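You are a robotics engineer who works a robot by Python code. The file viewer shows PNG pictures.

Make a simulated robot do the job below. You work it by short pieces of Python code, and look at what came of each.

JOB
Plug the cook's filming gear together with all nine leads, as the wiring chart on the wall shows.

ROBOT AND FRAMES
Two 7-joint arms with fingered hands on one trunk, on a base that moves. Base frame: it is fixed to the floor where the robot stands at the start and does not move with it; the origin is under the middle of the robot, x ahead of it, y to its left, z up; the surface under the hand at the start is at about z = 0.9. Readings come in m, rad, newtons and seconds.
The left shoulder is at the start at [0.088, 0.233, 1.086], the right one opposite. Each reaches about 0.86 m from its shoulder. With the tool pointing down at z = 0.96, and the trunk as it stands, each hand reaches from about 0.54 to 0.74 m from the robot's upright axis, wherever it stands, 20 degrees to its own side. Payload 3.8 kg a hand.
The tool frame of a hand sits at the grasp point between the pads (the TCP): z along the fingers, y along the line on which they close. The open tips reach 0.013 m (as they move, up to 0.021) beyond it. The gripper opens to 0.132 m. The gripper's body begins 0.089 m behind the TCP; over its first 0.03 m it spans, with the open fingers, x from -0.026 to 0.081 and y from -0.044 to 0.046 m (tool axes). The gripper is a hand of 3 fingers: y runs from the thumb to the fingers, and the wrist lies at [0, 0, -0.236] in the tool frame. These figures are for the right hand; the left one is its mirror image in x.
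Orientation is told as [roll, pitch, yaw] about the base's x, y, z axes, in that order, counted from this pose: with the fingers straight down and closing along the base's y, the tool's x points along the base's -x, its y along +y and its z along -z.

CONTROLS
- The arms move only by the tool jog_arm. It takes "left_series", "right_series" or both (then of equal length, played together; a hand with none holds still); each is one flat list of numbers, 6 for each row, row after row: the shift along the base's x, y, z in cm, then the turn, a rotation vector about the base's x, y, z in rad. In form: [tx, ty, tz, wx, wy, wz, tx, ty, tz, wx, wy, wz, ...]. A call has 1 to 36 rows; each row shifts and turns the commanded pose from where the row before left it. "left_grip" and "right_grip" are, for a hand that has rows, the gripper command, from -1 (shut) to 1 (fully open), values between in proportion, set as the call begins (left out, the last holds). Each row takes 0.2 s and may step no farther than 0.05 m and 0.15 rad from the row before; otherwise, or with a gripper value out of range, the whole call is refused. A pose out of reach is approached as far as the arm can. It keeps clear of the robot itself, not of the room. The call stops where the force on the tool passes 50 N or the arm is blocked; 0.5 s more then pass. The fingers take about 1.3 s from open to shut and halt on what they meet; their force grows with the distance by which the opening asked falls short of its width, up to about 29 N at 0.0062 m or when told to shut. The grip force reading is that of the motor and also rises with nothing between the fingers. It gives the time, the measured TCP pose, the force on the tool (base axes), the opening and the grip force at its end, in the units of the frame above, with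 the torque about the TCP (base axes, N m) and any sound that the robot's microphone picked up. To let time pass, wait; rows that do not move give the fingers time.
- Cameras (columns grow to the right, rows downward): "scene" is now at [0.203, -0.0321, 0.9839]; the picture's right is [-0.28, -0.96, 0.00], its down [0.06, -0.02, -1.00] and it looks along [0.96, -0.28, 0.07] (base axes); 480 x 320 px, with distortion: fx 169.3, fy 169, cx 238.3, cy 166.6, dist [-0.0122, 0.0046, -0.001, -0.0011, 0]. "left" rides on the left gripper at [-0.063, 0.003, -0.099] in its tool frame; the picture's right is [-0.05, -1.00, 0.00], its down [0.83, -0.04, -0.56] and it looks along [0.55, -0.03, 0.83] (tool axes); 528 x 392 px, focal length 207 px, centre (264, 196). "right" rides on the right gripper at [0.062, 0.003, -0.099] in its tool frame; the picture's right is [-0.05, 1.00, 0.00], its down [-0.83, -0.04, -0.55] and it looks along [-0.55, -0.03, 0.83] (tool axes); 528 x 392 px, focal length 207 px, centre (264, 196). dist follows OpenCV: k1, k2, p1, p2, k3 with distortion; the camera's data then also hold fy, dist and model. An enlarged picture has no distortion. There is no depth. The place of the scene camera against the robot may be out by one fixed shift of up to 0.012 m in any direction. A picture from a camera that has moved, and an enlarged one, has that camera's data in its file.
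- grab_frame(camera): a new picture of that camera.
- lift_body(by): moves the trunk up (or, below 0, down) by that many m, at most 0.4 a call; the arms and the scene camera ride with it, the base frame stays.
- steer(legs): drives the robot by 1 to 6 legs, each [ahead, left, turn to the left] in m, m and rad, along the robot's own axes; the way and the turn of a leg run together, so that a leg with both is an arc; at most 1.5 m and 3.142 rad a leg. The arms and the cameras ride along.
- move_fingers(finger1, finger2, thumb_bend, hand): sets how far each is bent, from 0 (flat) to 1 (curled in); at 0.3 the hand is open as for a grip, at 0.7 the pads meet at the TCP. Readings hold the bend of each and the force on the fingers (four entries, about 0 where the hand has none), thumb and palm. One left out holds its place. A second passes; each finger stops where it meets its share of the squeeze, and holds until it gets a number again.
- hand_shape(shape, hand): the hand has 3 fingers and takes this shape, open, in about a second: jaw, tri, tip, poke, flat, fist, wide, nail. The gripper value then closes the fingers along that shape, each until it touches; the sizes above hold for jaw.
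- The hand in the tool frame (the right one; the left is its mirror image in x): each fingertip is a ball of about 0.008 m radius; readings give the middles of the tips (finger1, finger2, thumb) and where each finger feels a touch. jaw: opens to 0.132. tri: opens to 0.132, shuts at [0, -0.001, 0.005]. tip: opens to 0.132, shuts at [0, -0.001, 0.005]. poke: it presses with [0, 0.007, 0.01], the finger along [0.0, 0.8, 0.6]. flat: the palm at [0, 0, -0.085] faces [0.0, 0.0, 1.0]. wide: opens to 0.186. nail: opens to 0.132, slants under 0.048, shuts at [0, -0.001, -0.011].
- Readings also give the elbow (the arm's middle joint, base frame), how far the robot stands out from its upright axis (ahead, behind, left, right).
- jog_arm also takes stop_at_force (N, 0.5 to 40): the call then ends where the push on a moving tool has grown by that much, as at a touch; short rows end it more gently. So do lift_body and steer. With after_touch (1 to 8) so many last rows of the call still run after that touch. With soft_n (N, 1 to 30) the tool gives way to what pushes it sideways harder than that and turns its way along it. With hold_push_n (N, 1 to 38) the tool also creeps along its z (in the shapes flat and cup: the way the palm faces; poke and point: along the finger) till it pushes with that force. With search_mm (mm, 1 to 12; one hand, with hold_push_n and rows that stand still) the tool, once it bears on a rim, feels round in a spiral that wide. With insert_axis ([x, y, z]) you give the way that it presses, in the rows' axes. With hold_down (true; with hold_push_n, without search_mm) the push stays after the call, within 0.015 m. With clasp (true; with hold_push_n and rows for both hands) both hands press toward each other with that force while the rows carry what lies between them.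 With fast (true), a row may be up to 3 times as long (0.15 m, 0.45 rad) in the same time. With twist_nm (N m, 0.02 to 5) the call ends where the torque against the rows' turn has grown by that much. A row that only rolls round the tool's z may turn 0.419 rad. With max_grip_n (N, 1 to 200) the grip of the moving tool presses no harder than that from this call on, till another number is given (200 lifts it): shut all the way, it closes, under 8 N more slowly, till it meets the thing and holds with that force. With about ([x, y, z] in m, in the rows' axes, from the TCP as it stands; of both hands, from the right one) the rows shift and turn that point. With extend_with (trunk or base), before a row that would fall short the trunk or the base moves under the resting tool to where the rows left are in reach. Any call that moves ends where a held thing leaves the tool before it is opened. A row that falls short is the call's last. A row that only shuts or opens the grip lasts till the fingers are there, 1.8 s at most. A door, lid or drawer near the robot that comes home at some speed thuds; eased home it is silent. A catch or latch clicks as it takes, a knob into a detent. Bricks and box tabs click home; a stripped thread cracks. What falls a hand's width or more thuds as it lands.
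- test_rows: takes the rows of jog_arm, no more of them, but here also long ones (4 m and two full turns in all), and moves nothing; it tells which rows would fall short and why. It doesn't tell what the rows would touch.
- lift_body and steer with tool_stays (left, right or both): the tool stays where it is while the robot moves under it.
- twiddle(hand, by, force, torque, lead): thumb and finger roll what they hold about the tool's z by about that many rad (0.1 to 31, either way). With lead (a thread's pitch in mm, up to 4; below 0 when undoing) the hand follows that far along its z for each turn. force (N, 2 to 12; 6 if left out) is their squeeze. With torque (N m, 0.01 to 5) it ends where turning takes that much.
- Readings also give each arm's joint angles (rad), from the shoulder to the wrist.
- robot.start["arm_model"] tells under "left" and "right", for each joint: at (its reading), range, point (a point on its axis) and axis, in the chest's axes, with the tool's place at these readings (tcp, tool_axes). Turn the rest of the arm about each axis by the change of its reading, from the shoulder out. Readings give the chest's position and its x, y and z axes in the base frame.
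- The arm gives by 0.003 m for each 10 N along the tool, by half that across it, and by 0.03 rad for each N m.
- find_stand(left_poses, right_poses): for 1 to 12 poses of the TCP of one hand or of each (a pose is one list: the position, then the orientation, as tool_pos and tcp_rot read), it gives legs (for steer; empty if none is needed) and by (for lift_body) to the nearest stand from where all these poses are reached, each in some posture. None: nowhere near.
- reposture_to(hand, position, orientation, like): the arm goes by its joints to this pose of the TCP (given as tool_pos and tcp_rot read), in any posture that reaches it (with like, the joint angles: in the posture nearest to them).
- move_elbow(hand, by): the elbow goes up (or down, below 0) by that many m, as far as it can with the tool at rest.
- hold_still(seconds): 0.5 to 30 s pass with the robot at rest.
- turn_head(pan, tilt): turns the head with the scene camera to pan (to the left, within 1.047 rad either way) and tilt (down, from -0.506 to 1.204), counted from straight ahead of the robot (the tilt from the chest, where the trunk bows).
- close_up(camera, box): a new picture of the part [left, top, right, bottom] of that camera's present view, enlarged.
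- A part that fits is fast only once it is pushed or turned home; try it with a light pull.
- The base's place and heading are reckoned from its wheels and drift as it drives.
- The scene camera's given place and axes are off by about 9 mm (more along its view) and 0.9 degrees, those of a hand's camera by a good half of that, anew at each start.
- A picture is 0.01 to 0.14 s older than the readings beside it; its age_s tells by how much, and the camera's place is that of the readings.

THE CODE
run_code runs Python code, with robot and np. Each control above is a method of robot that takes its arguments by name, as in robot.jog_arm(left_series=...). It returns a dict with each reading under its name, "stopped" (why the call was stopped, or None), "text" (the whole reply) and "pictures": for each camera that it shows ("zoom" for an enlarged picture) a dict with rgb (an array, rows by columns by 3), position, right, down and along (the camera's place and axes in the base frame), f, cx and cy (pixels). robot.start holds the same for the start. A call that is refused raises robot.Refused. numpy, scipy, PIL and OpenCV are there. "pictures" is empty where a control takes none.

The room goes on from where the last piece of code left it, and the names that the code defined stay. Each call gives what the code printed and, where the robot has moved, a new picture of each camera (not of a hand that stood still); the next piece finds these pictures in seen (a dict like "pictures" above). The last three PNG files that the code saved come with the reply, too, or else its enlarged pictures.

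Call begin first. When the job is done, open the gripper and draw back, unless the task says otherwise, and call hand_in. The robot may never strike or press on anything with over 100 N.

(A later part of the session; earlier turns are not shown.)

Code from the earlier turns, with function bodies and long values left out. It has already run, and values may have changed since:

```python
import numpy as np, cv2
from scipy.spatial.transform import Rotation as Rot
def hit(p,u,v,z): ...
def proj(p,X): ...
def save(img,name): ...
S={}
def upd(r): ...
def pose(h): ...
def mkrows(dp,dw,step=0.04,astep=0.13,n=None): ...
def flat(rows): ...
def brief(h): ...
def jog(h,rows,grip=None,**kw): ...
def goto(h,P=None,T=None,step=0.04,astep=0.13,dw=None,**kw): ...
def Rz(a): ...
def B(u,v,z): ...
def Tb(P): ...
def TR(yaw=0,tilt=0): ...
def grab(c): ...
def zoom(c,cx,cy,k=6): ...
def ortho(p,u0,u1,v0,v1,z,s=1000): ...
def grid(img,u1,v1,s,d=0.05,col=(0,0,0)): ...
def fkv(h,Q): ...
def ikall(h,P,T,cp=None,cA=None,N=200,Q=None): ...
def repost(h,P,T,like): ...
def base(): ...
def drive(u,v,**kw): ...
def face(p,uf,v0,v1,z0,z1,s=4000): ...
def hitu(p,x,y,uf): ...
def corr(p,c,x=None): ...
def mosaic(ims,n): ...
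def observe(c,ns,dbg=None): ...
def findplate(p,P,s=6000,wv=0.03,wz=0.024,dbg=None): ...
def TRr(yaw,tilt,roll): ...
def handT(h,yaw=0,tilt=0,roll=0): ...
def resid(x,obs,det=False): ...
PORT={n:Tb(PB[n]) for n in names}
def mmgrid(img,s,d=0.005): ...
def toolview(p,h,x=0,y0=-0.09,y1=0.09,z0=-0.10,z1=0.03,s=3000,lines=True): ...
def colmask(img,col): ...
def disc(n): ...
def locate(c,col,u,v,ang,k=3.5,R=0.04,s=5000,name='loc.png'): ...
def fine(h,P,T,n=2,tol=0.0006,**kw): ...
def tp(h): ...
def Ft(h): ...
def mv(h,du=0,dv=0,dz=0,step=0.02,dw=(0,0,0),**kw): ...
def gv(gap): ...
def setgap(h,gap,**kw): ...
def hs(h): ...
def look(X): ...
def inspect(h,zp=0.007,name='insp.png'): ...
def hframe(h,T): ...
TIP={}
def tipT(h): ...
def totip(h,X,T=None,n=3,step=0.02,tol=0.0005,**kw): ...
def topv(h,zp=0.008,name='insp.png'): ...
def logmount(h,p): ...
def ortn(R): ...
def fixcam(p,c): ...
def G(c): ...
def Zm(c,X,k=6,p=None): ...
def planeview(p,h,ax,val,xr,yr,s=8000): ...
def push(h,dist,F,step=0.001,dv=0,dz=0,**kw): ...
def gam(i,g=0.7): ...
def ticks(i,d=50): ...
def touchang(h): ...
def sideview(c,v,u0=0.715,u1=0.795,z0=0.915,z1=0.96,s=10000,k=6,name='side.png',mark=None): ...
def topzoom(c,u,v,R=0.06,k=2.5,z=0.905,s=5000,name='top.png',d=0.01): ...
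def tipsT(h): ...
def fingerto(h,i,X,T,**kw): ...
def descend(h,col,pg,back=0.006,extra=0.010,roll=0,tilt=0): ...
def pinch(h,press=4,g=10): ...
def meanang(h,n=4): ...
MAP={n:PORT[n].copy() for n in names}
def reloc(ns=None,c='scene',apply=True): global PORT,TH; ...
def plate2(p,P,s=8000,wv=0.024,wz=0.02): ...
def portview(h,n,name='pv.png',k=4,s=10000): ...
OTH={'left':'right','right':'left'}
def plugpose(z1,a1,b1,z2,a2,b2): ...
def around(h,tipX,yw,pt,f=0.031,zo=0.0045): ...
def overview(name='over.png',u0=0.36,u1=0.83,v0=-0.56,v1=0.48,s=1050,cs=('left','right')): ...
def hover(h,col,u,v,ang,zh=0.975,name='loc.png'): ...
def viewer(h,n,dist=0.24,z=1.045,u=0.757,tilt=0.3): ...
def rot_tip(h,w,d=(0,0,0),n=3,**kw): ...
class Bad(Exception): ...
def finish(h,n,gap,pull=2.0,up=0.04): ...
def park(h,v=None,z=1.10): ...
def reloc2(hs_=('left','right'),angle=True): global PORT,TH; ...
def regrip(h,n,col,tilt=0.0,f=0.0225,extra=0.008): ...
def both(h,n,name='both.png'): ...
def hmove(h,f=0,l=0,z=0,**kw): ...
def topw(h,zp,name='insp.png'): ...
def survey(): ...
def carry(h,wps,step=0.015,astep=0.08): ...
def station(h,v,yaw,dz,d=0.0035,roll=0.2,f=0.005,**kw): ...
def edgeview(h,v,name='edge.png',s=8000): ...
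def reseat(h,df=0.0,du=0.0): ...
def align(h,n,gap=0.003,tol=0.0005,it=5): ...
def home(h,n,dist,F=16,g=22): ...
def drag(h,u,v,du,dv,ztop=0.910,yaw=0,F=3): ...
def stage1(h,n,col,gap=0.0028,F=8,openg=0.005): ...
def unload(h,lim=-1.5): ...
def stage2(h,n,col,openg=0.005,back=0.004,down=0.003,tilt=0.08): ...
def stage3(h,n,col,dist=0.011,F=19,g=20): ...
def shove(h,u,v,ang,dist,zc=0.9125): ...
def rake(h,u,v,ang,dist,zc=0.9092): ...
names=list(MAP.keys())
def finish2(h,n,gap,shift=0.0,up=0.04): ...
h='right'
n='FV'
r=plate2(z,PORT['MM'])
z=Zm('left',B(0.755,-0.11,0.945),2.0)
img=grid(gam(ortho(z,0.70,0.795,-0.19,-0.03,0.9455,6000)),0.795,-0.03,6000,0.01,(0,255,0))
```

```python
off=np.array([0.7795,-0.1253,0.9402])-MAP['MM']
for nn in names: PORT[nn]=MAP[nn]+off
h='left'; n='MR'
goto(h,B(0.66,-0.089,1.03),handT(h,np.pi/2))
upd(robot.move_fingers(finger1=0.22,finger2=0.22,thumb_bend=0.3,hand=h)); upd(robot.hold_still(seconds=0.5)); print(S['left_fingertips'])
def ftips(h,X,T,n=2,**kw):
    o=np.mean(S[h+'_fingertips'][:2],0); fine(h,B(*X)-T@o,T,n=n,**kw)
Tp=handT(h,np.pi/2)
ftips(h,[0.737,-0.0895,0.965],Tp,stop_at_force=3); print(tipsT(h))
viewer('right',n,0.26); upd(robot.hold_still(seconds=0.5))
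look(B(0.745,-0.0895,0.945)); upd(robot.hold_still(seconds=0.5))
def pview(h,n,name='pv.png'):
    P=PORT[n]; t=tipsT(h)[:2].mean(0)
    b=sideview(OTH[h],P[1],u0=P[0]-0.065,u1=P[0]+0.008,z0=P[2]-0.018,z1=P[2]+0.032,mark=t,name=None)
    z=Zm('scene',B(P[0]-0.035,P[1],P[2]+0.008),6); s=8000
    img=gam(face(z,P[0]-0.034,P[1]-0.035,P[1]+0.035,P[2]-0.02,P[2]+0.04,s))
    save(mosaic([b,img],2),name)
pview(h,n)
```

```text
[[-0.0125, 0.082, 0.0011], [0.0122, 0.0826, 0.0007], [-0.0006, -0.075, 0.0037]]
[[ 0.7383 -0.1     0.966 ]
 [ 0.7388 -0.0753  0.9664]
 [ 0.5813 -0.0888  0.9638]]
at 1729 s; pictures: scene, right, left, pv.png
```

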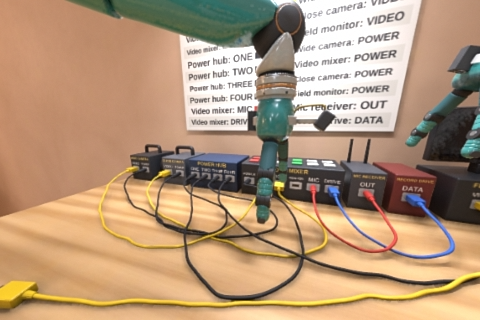

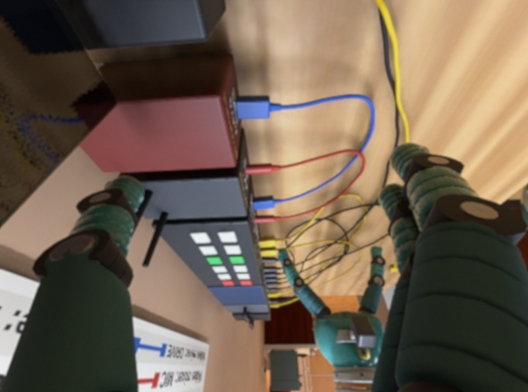

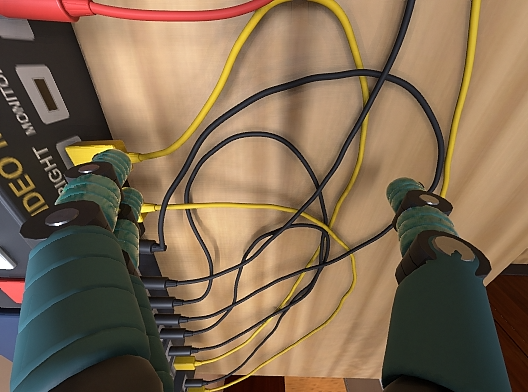

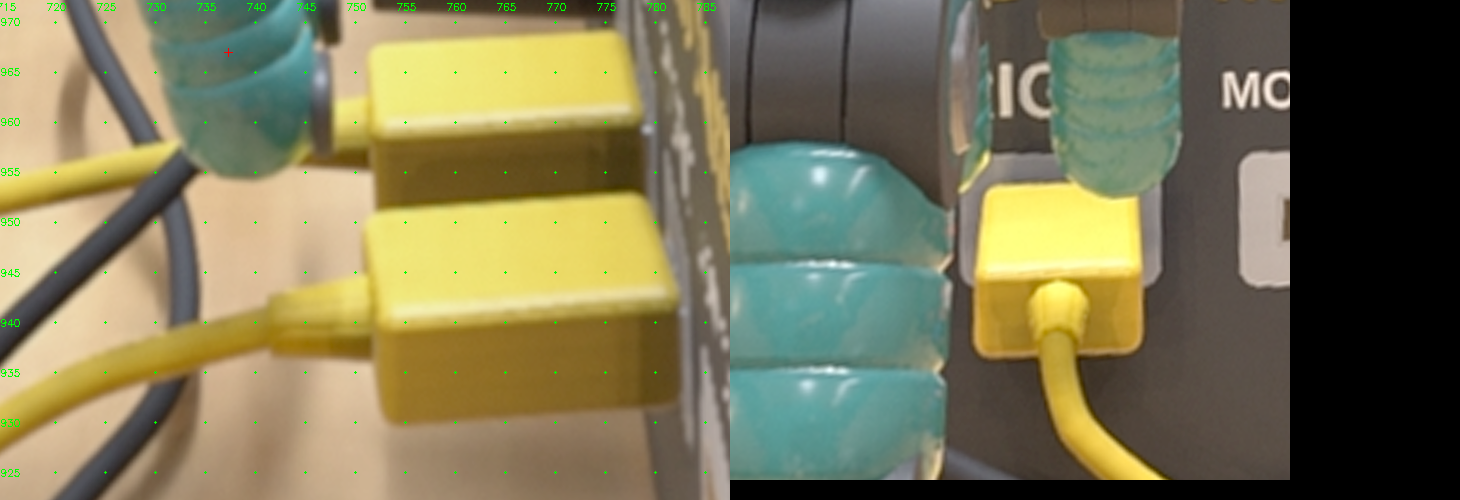

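```python
mv(h,0,-0.002,0); print(tipsT(h)[:2])
t=tipsT(h)[:2].mean(0)
r=jog(h,mkrows(B(0.738-t[0],-0.0898-t[1],0.9425-t[2]),[0,0,0],step=0.002),stop_at_force=2.0); upd(robot.hold_still(seconds=0.5)); hs(h); print(tipsT(h)[:2])
pview(h,n)
```

```text
[[ 0.7385 -0.1018  0.9648]
 [ 0.7389 -0.0771  0.9652]]
left tcp [ 0.6548 -0.0889  0.9419] F [-0.4  0.1 -0.6] gap 0.1422 grip 0.0 ff [0.0, 0.0, 0.0, 0.0, 0.0, 0.1] tips [[-0.0122, 0.0819, 0.0017], [0.0122, 0.0826, 0.0007], [-0.0006, -0.075, 0.0037]] None
[[ 0.7368 -0.1007  0.94  ]
 [ 0.7374 -0.0763  0.941 ]]
at 1733 s; pictures: scene, left, pv.png
```

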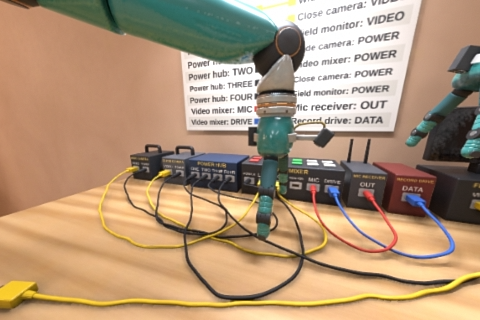

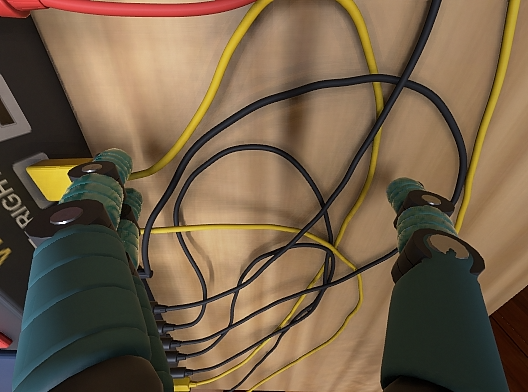

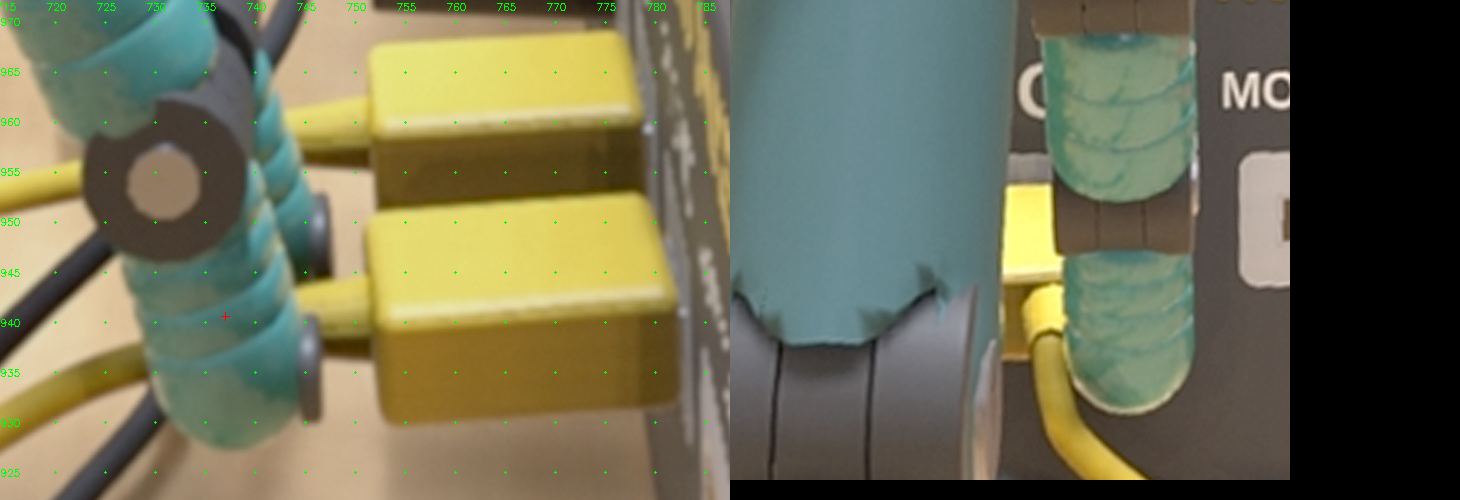

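```python
r=push(h,0.010,8); hs(h); print(tipsT(h)[:2], S['left_touch']); pview(h,n)
```

```text
moved [ 3.7 -0.8  0.2] F [-6.8 -0.3 -0.2] gap 0.1432 stopped in row 10 (left hand): the force on the tool changed []
left tcp [ 0.6585 -0.0897  0.9421] F [-6.8 -0.3 -0.2] gap 0.1432 grip 3.0 ff [3.6, 3.1, 0.0, 0.0, 0.1, 0.1] tips [[-0.0124, 0.0834, 0.0024], [0.0128, 0.0821, 0.0005], [-0.0006, -0.075, 0.0037]] stopped in row 10 (left hand): the force on the tool changed by as much as was asked; the commanded pose now lies on the row's line, as far along as the tool got
[[ 0.7419 -0.102   0.9388]
 [ 0.7406 -0.0768  0.9407]] [[-0.0071, 0.0912, 0.006], [0.0095, 0.0892, 0.0001], None]
at 1736 s; pictures: scene, left, pv.png
```

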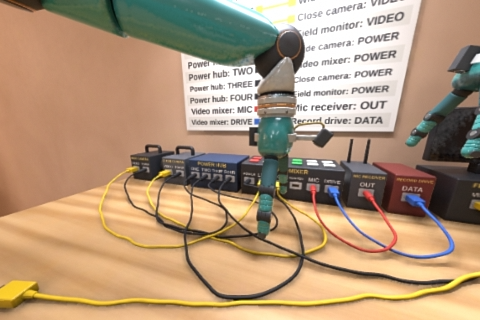

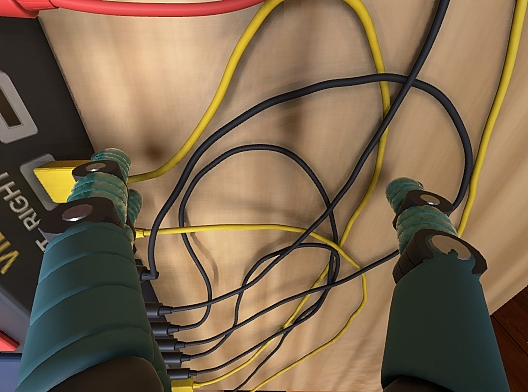

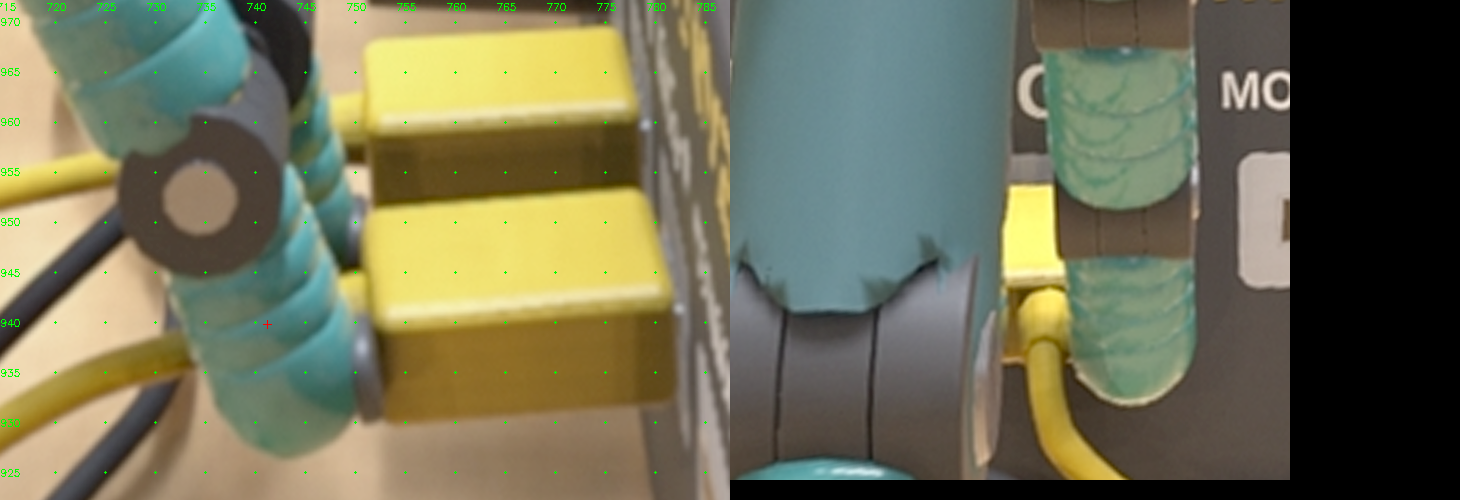

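```python
mv(h,-0.004,0,0,step=0.002); hs(h)
r=jog(h,mkrows(B(0,0.0035,0),[0,0,0],step=0.0007),stop_at_force=2.0); hs(h); print(S['left_touch'])
mv(h,0,-0.002,0,step=0.001)
r=jog(h,mkrows(B(-0.002,0,0.04),[0,0,0],step=0.004),stop_at_force=3); print(r['stopped'])
mv(h,dz=0.04)
upd(robot.hand_shape(shape='jaw',hand=h))
goto('left',B(0.70,-0.105,1.02),handT('left',0)); goto('left',B(0.715,-0.105,1.0),handT('left',0)); upd(robot.hold_still(seconds=0.5))
z=Zm('left',B(0.755,-0.11,0.945),2.0)
img=grid(gam(ortho(z,0.70,0.795,-0.19,-0.03,0.9455,6000)),0.795,-0.03,6000,0.01,(0,255,0)); save(img,'top.png')
```

```text
left tcp [ 0.6572 -0.0893  0.9435] F [ 0.4 -0.7 -0.6] gap 0.1439 grip 0.6 ff [0.1, 0.0, 0.0, 0.0, 0.0, 0.0] tips [[-0.0116, 0.084, -0.0002], [0.0121, 0.0826, 0.0007], [-0.0006, -0.075, 0.0037]] stopped in row 2 (left hand): the held thing left the tool; the commanded pose is now the measured one
left tcp [ 0.6572 -0.0864  0.9433] F [ 0.  -0.8  0.3] gap 0.1423 grip 0.2 ff [0.3, 0.0, 0.0, 0.0, 0.0, 0.0] tips [[-0.0117, 0.0817, 0.001], [0.0116, 0.0834, 0.0009], [-0.0006, -0.075, 0.0037]] None
[[-0.0071, 0.0912, 0.006], [0.0095, 0.0892, 0.0001], None]
None
at 1747 s; pictures: scene, left, top.png
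```

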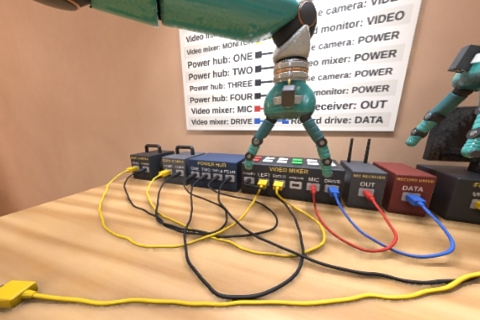

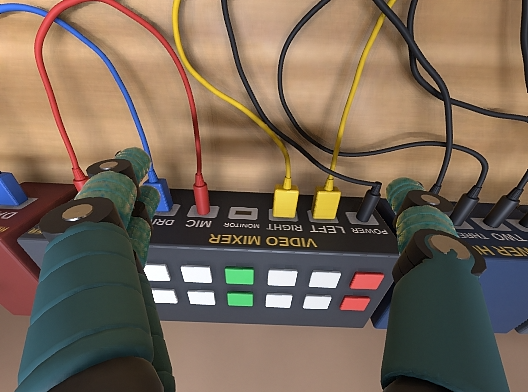

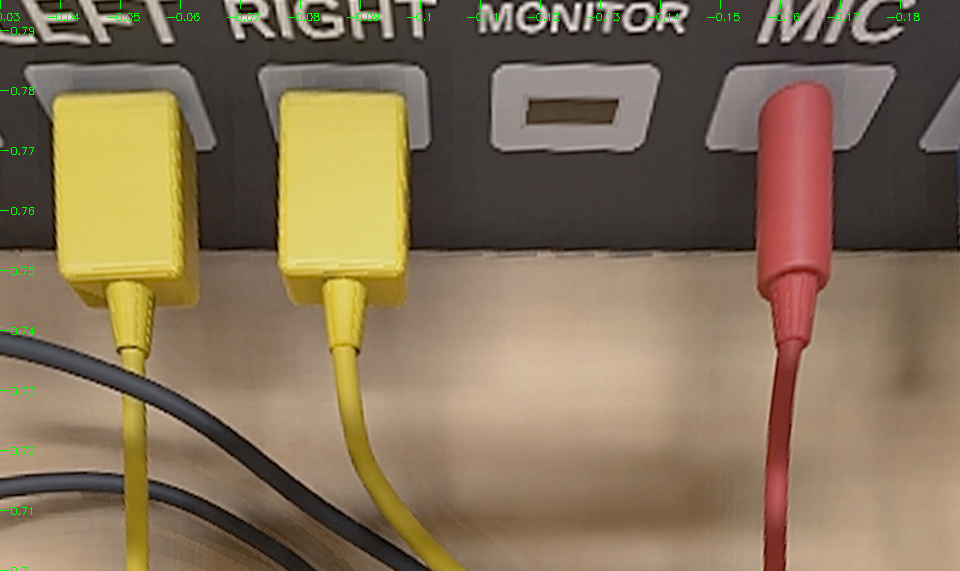

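```python
goto('right',B(0.68,-0.38,1.09),handT('right',0.7)); park('right'); park('left')
drive(0.09,-0.13)
goto('left',B(0.52,0.12,1.10),handT('left',0.5,-0.2)); upd(robot.hold_still(seconds=0.5))
overview(u0=0.35,u1=0.6,v0=-0.1,v1=0.3,s=2000,cs=('left',))
```

```text
base [ 0.0911 -0.1286  0.0051] None
at 1757 s; pictures: scene, right, left, over.png
```

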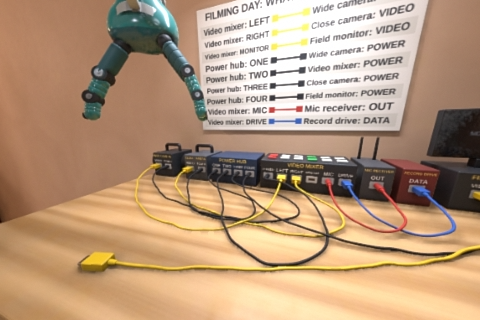

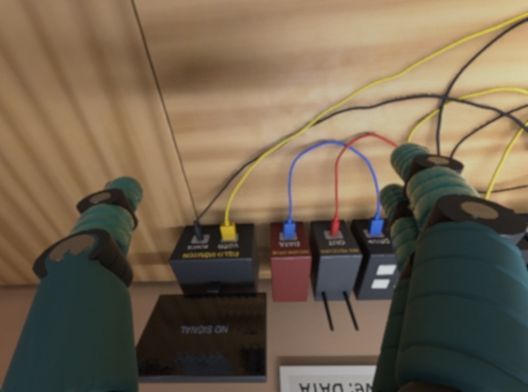

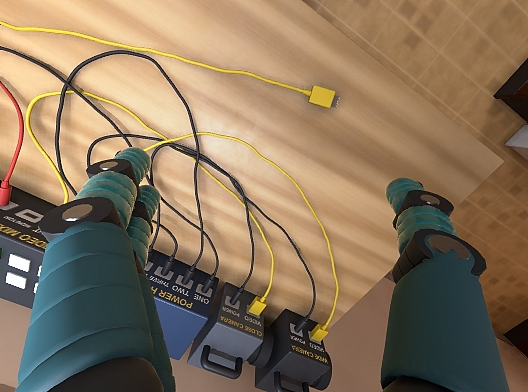

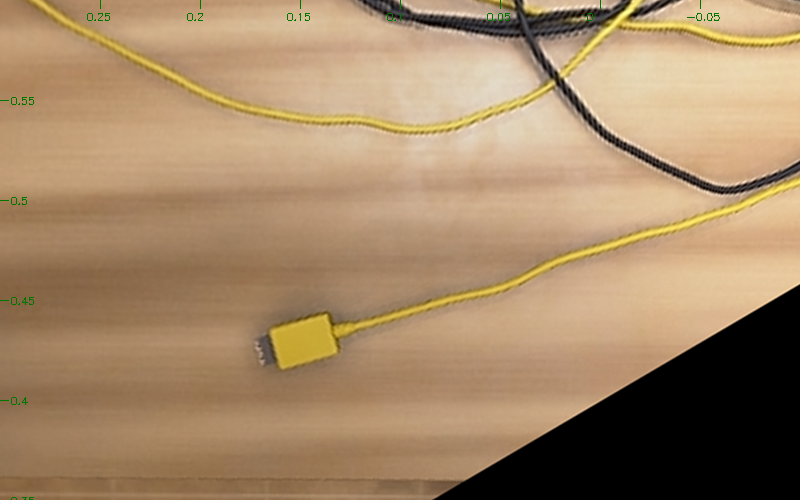

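```python
h='left'
goto(h,B(0.47,0.13,1.05),handT(h,1.2))
p,t=pose(h); T=handT(h,1.84)
rows=mkrows(B(0.432,0.14,1.0)-p,Rot.from_matrix(T@t.T).as_rotvec(),0.04,0.13)+mkrows([0,0,-0.086],[0,0,0],0.03)
tx=robot.test_rows(left_series=flat(rows))['text']; print(tx)
if tx.startswith('every row'): pg=hover(h,'yellow',0.43,0.148,1.84)
```

```text
every row is in reach
left fingertips at the last pose, as now bent (base frame): [[0.529, -0.002, 0.91], [0.53, 0.022, 0.91], [0.38, 0.013, 0.911]]
plug [0.4319 0.1474 1.837 ] size 0.0363 0.0225
at 1761 s; pictures: scene, left, loc.png
```

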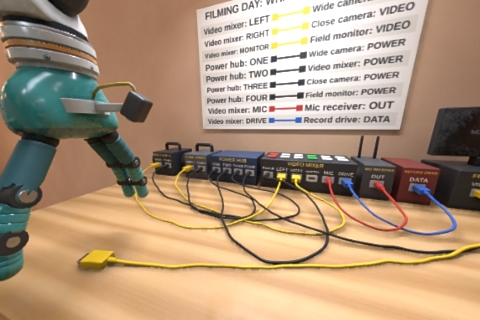

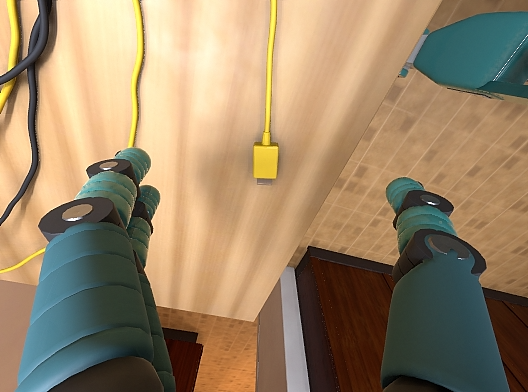

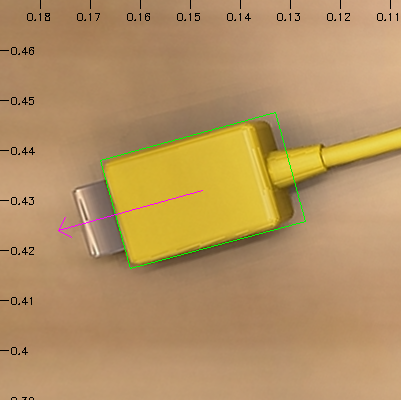

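```python
descend(h,'yellow',pg,back=0.002,extra=0.009)
if tp(h)[2]>0.917: raise Bad('high')
a=topv(h,0.0085)
```

```text
touch z 0.9144999999999999 True err [-0.001  -0.0011]
left tcp [0.4333 0.1449 0.9145] F [ 0.6  0.6 -0.3] gap 0.0297 grip 0.1 ff [0.0, 0.1, 0.0, 0.1, 0.3, 0.1] tips [[-0.0119, 0.023, 0.0052], [0.0122, 0.0235, 0.0054], [0.0001, -0.0239, 0.0042]] stopped in row 11 (left hand): the force on the tool changed by as much as was asked; the commanded pose now lies on the row's line, as far along as the tool got
at 1769 s; pictures: scene, left, insp.png
```

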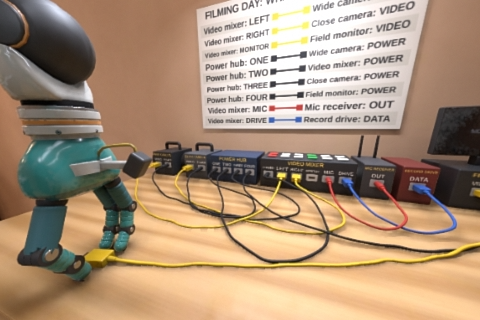

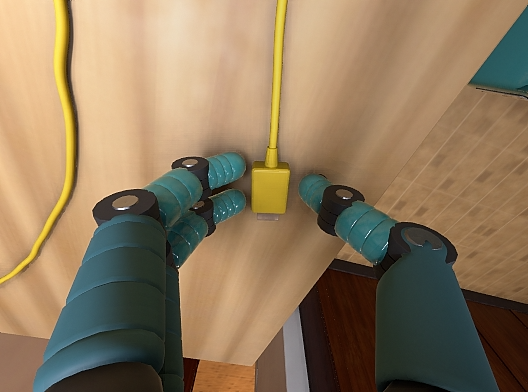

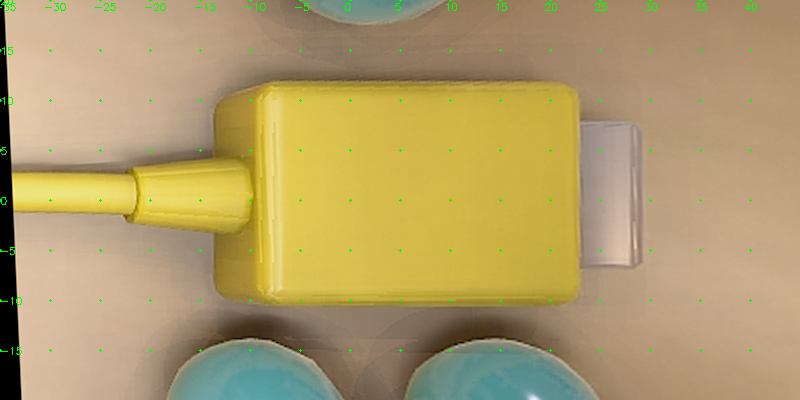

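```python
pinch(h,3,12); mv(h,dz=0.03,step=0.008); jog(h,[[0]*6],grip=-1,max_grip_n=16); print(meanang(h,3)); hs(h)
b=topv(h,0.0085)
```

```text
pressed [0.4334 0.1449 0.9143] [-0.6  1.3  4.1]
left tcp [0.4332 0.1446 0.9143] F [-1.4 -0.5  2.9] gap 0.0173 grip 12.3 ff [4.7, 4.4, 0.0, 0.0, 8.9, 0.0] tips [[-0.012, 0.0161, 0.005], [0.0121, 0.0165, 0.0053], [-0.0004, -0.0179, 0.0046]] None
[19.0, 6.0, 4.0]
[ 2. -4. -3.]
left tcp [0.4331 0.1451 0.9431] F [ 0.4 -0.8  0. ] gap 0.0171 grip 15.8 ff [7.5, 7.1, 0.1, 0.0, 14.6, 0.0] tips [[-0.012, 0.0161, 0.005], [0.0121, 0.0165, 0.0053], [-0.0005, -0.017, 0.0044]] None
at 1774 s; pictures: scene, left, insp.png
```

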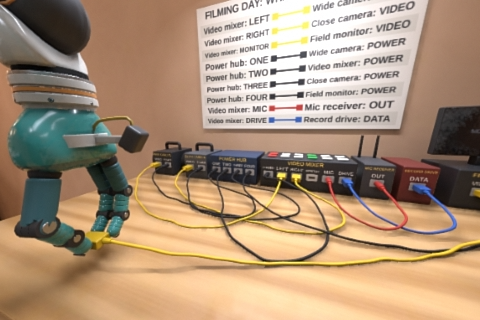

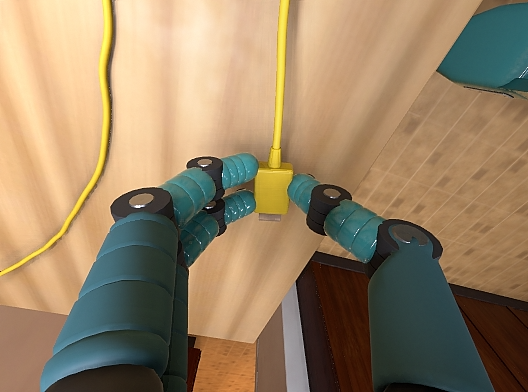

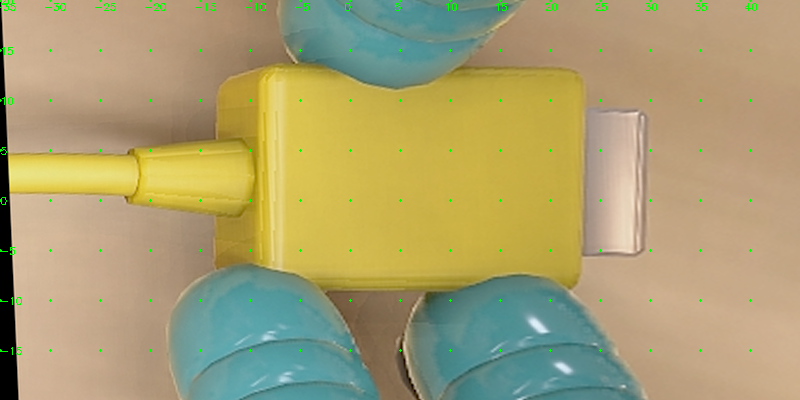

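```python
TIP[h]=dict(o=np.array([0.028,0.002,0.0082]),T=handT(h,0,0))
n='MM'
carry(h,[(0.46,0.12,0.975,1.7),(0.52,0.07,0.98,1.3),(0.57,0.02,0.985,0.9)],step=0.012)
drive(0.15,-0.18); hs(h)
carry(h,[(0.665,-0.085,0.98,0.4),(0.695,-0.125,0.972,0)],step=0.012)
totip(h,PORT[n]+[-0.04,0,0.014],n=1,step=0.01,astep=0.08)
viewer('right',n,0.25)
upd(robot.hold_still(seconds=0.5)); hs(h)
both(h,n); topv(h,0.0085)
```

```text
at [0.461 0.117 0.976] F [-0.1  0.1  0.5] gap 0.0171 [-2.0, -12.0, -9.0]
at [0.52  0.072 0.981] F [-1.2 -0.3  0.9] gap 0.0171 [8.0, -8.0, -7.0]
at [0.569 0.02  0.986] F [-0.5 -0.3  0.1] gap 0.0171 [3.0, -4.0, -3.0]
base [ 0.1478 -0.1818  0.0011] None
left tcp [ 0.6269 -0.0337  0.985 ] F [-0.2  0.6 -0.9] gap 0.0171 grip 15.9 ff [7.4, 7.2, 0.0, 0.0, 14.6, 0.0] tips [[-0.012, 0.0161, 0.005], [0.0121, 0.0165, 0.0053], [-0.0005, -0.017, 0.0044]] None
at [ 0.666 -0.086  0.979] F [-0.  -0.6 -0.4] gap 0.0171 [-3.0, 0.0, -5.0]
at [ 0.693 -0.125  0.972] F [-0.1  1.  -1.1] gap 0.0171 [-1.0, -6.0, -6.0]
left tcp [ 0.7108 -0.1269  0.9626] F [ 0.6  1.1 -1.3] gap 0.0171 grip 15.6 ff [7.5, 7.1, 0.0, 0.0, 14.6, 0.0] tips [[-0.012, 0.0161, 0.005], [0.0121, 0.0165, 0.0053], [-0.0005, -0.017, 0.0044]] None
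plate [ 0.7795 -0.1241  0.9433] w 0.027 hole-tip mm [ 40.2   1.  -11.1]
at 1790 s; pictures: scene, right, left, both.png, insp.png
```

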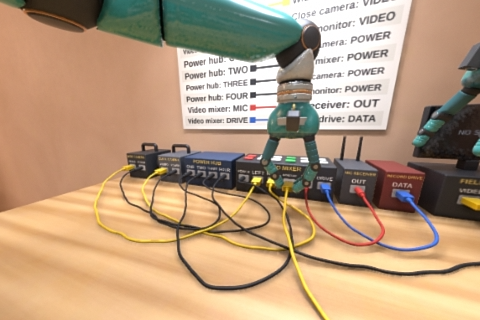

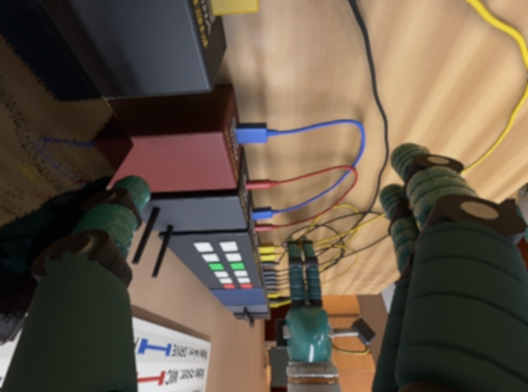

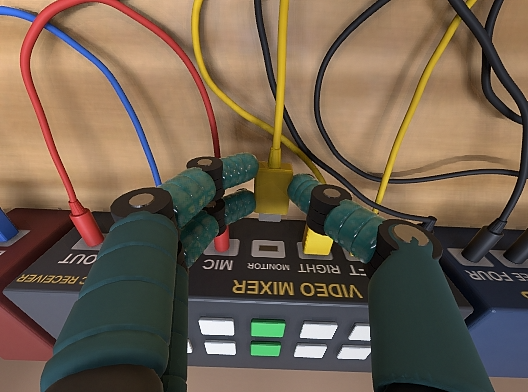

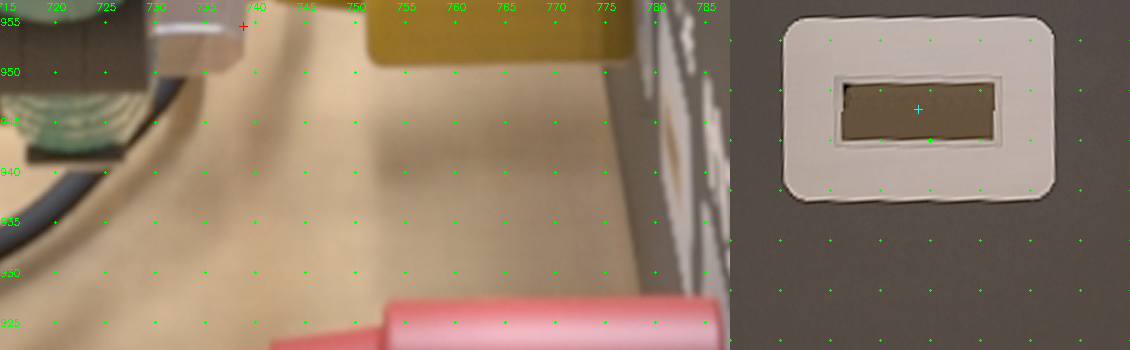

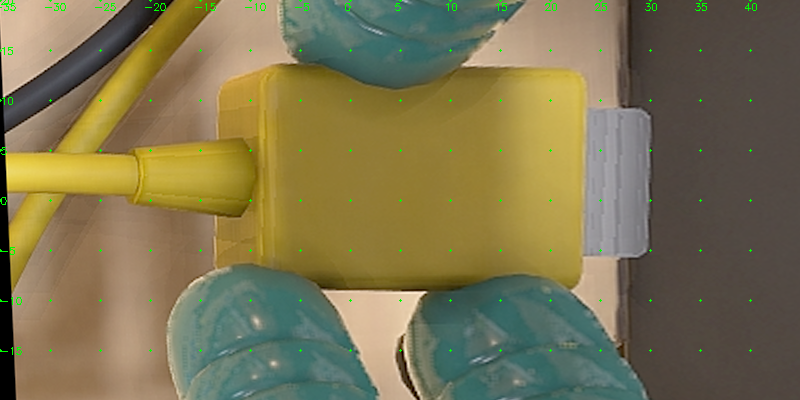

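```python
PORT[n]=np.array([0.7813,-0.1241,0.941])
totip(h,PORT[n]+[-0.026,0,0.001],n=2,step=0.006,stop_at_force=3); upd(robot.hold_still(seconds=0.5)); d=portview(h,n,None)
mv(h,0,d[1],d[2]+0.0005)
r=push(h,0.019,3,step=0.002); upd(robot.hold_still(seconds=0.5)); hs(h); print(S['left_touch'])
both(h,n)
```

```text
plate [ 0.7813 -0.124   0.9405] w 0.0275 hole-tip mm [26.6 -0.8 -0. ]
moved [20.   1.5 -0.2] F [-0.2 -0.2  0.4] gap 0.0171  []
left tcp [ 0.7465 -0.125   0.9493] F [ 0.  -0.5 -1. ] gap 0.0171 grip 15.2 ff [7.5, 7.1, 0.0, 0.0, 14.7, 0.1] tips [[-0.012, 0.0161, 0.005], [0.0121, 0.0165, 0.0053], [-0.0005, -0.017, 0.0044]] None
[[-0.0106, 0.0099, 0.0048], [0.0119, 0.0103, 0.0057], [-0.0004, -0.0107, 0.0041]]
plate [ 0.7813 -0.1229  0.9411] w 0.0275 hole-tip mm [ 6.6 -0.4  0.3]
at 1797 s; pictures: scene, left, both.png
```

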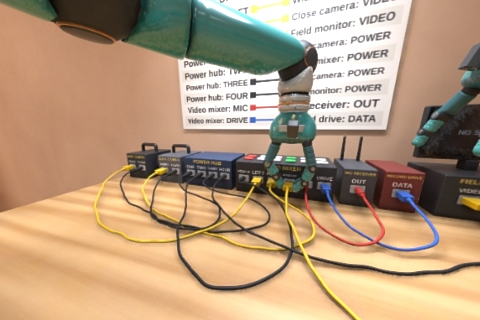

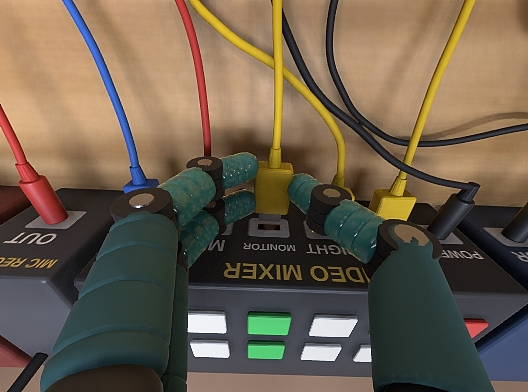

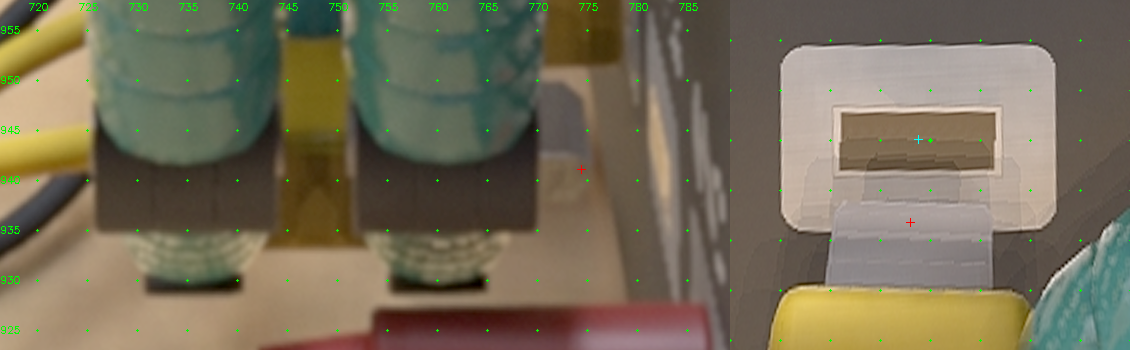

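```python
PORT[n]=np.array([0.7813,-0.123,0.941]); TIP[h]['o']=np.array([0.028,0.0019,0.0077])
stage1(h,n,'yellow'); print(S['left_touch'])
```

```text
plate [ 0.7813 -0.1228  0.9412] w 0.0275 hole-tip mm [ 6.6 -0.3 -0.2]
plate [ 0.7813 -0.1237  0.941 ] w 0.0275 hole-tip mm [ 3.  -0.3 -0.3]
plate [ 0.7813 -0.1237  0.941 ] w 0.0275 hole-tip mm [ 3.  -0.3 -0.3]
moved [ 7.6 -1.7 -0.5] F [-6.3  0.3 -1. ] gap 0.0166  []
no plate; map-tip mm [-4.4  1.4  0.1]
left tcp [ 0.7578 -0.1267  0.949 ] F [-6.3  0.3 -1. ] gap 0.0166 grip 15.7 ff [6.8, 7.3, 0.0, 0.0, 14.4, 0.0] tips [[-0.0115, 0.0136, 0.0035], [0.0121, 0.0165, 0.0053], [-0.0005, -0.017, 0.0044]] None
[[-0.0122, 0.0105, 0.0036], [0.0118, 0.0102, 0.0049], [0.0006, -0.0117, 0.0037]]
at 1802 s; pictures: scene, left, both.png
```

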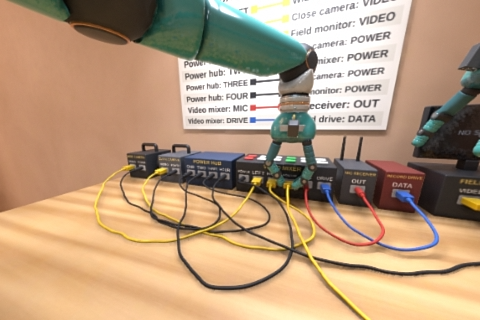

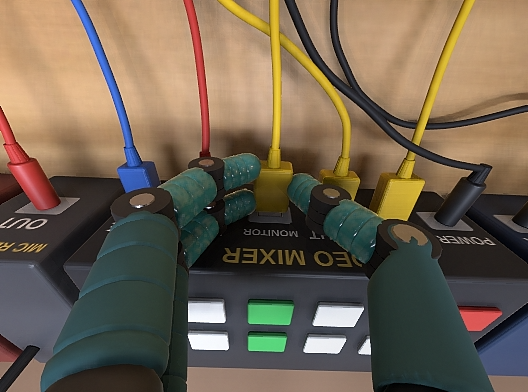

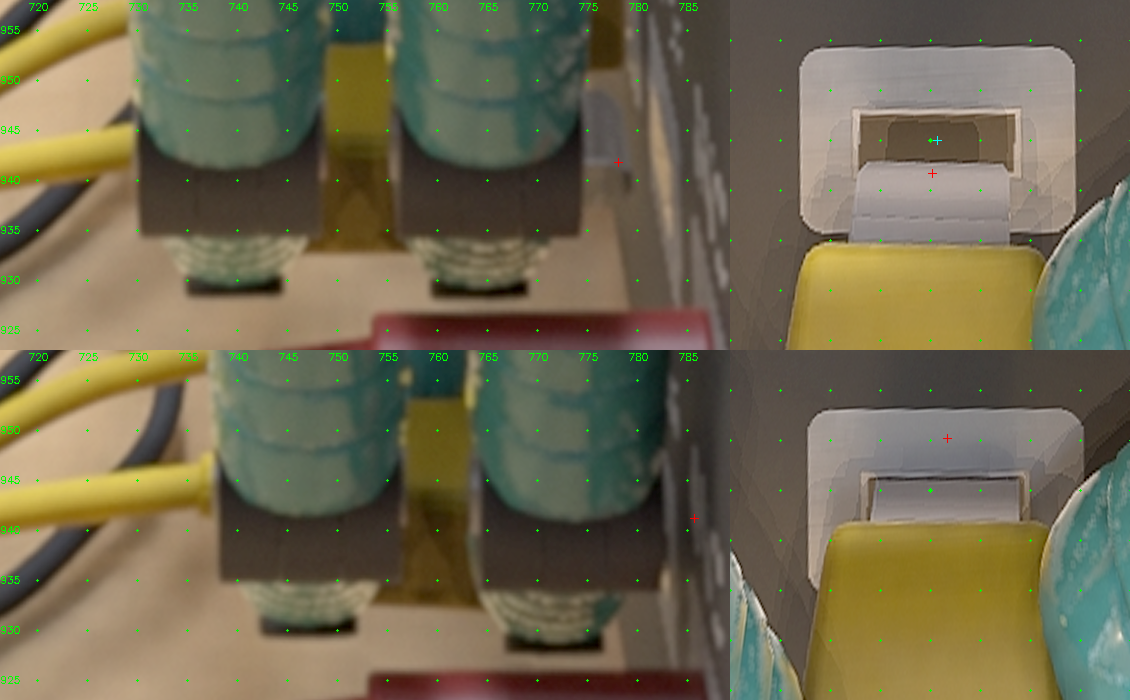

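```python
unload(h)
setgap(h,0.0242); hs(h); print(S['left_touch'])
r=jog(h,mkrows(B(-0.0035,0,-0.0015),B(0,-0.08,0),n=4),stop_at_force=4); upd(robot.hold_still(seconds=0.5)); hs(h); print(S['left_touch'])
both(h,n); topv(h,0.007)
```

```text
unloaded [ 1.   0.  -1.3]
left tcp [ 0.7556 -0.1265  0.9491] F [ 0.7 -0.9 -0.5] gap 0.0225 grip 0.0 ff [0.0, 0.1, 0.0, 0.1, 0.9, 0.0] tips [[-0.0117, 0.0175, 0.0046], [0.0116, 0.0189, 0.005], [0.0005, -0.0195, 0.0041]] None
[None, None, [0.0002, -0.0284, 0.0049]]
left tcp [ 0.7537 -0.1269  0.9476] F [-0.5 -1.   1.6] gap 0.023 grip 0.1 ff [0.1, 0.1, 0.0, 0.0, 1.7, 0.0] tips [[-0.0117, 0.0175, 0.0046], [0.0116, 0.0189, 0.005], [0.0005, -0.0195, 0.0041]] None
[None, None, [-0.0002, -0.0297, 0.004]]
plate [ 0.7813 -0.1241  0.9407] w 0.0276 hole-tip mm [-1.3  0.8 -1.8]
at 1806 s; pictures: scene, left, both.png, insp.png
```

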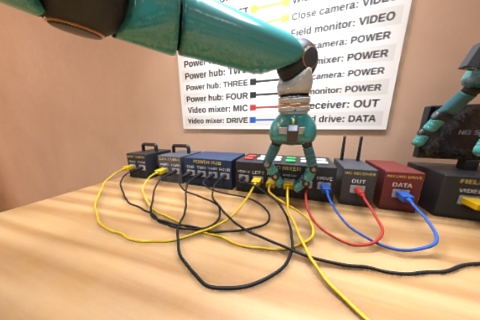

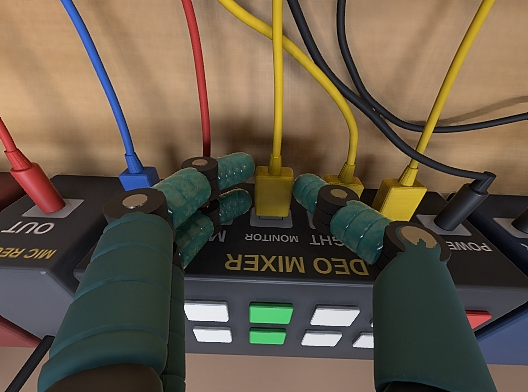

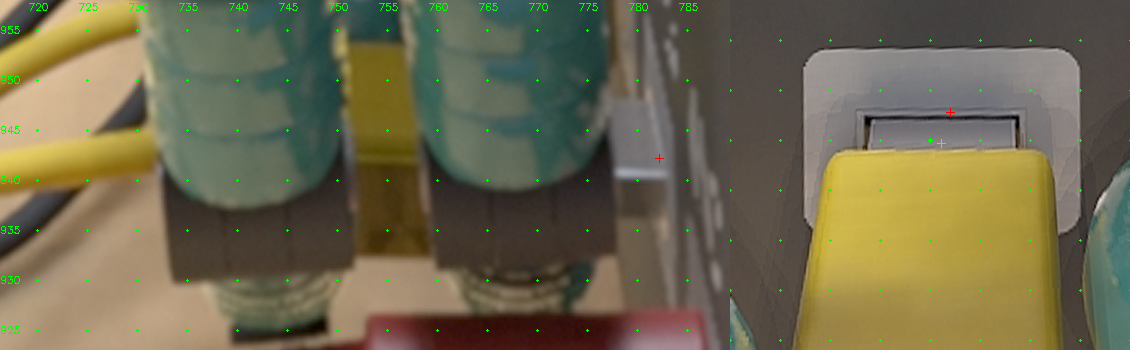

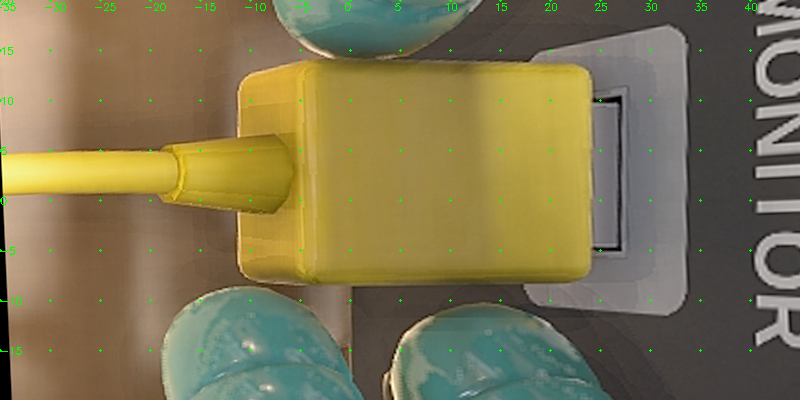

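```python
r=jog(h,mkrows(B(-0.0012,0,-0.0003),[0,0,0],n=2),stop_at_force=4); hs(h)
stage3(h,n,'yellow'); both(h,n)
```

```text
left tcp [ 0.7529 -0.1253  0.947 ] F [ 0.6 -1.8  1.2] gap 0.0217 grip 0.1 ff [0.0, 0.1, 0.0, 0.0, 1.8, 0.0] tips [[-0.0117, 0.0175, 0.0046], [0.0116, 0.0189, 0.005], [0.0005, -0.0195, 0.0041]] None
left tcp [ 0.7524 -0.1251  0.9465] F [-1.5 -0.9  0.5] gap 0.0164 grip 20.5 ff [8.6, 9.3, 0.0, 0.0, 17.9, 0.0] tips [[-0.0123, 0.0155, 0.0052], [0.0118, 0.0159, 0.0046], [-0.0001, -0.0156, 0.0045]] None
moved [ 5.  -1.1  0.1] F [-11.8   2.1   0.8] gap 0.0164  ['heard: snap']
left tcp [ 0.7574 -0.1262  0.9466] F [-11.8   2.1   0.8] gap 0.0164 grip 20.0 ff [10.9, 8.8, 0.0, 0.0, 20.5, 0.0] tips [[-0.0123, 0.0155, 0.0052], [0.0118, 0.0159, 0.0046], [-0.0001, -0.0156, 0.0045]] None
no plate; map-tip mm [-4.8  1.4  0.5]
at 1811 s; pictures: scene, left, both.png
```

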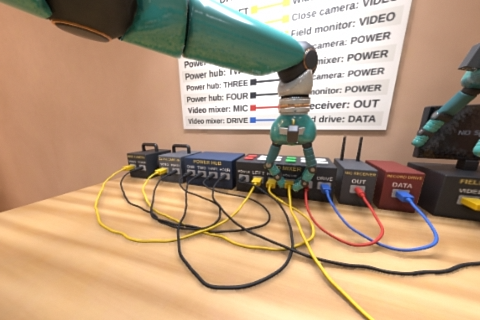

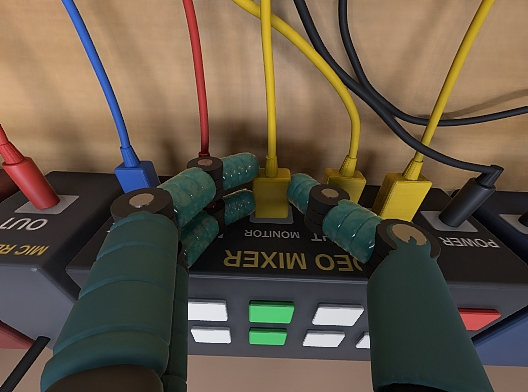

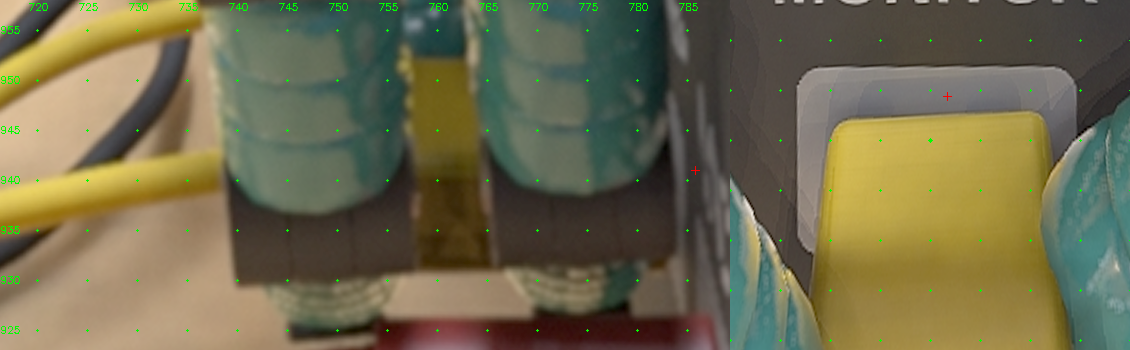

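```python
finish2(h,n,0.0242,0.0)
```

```text
-10.4  -4.6  -4.2  -2.2  -2.5  -0.1  2.2  [2.2 1.  0.2]
left tcp [ 0.7556 -0.1259  0.9488] F [-0.6 -1.1  1.8] gap 0.0246 grip 0.1 ff [0.0, 0.1, 0.0, 0.0, 1.6, 0.0] tips [[-0.012, 0.021, 0.0062], [0.012, 0.0215, 0.0044], [0.0003, -0.0205, 0.0034]] None
[None, None, [0.0001, -0.0303, 0.0035]]
no plate; map-tip mm [  0.1   1.2 -44.1]
at 1823 s; pictures: scene, left, both.png
```

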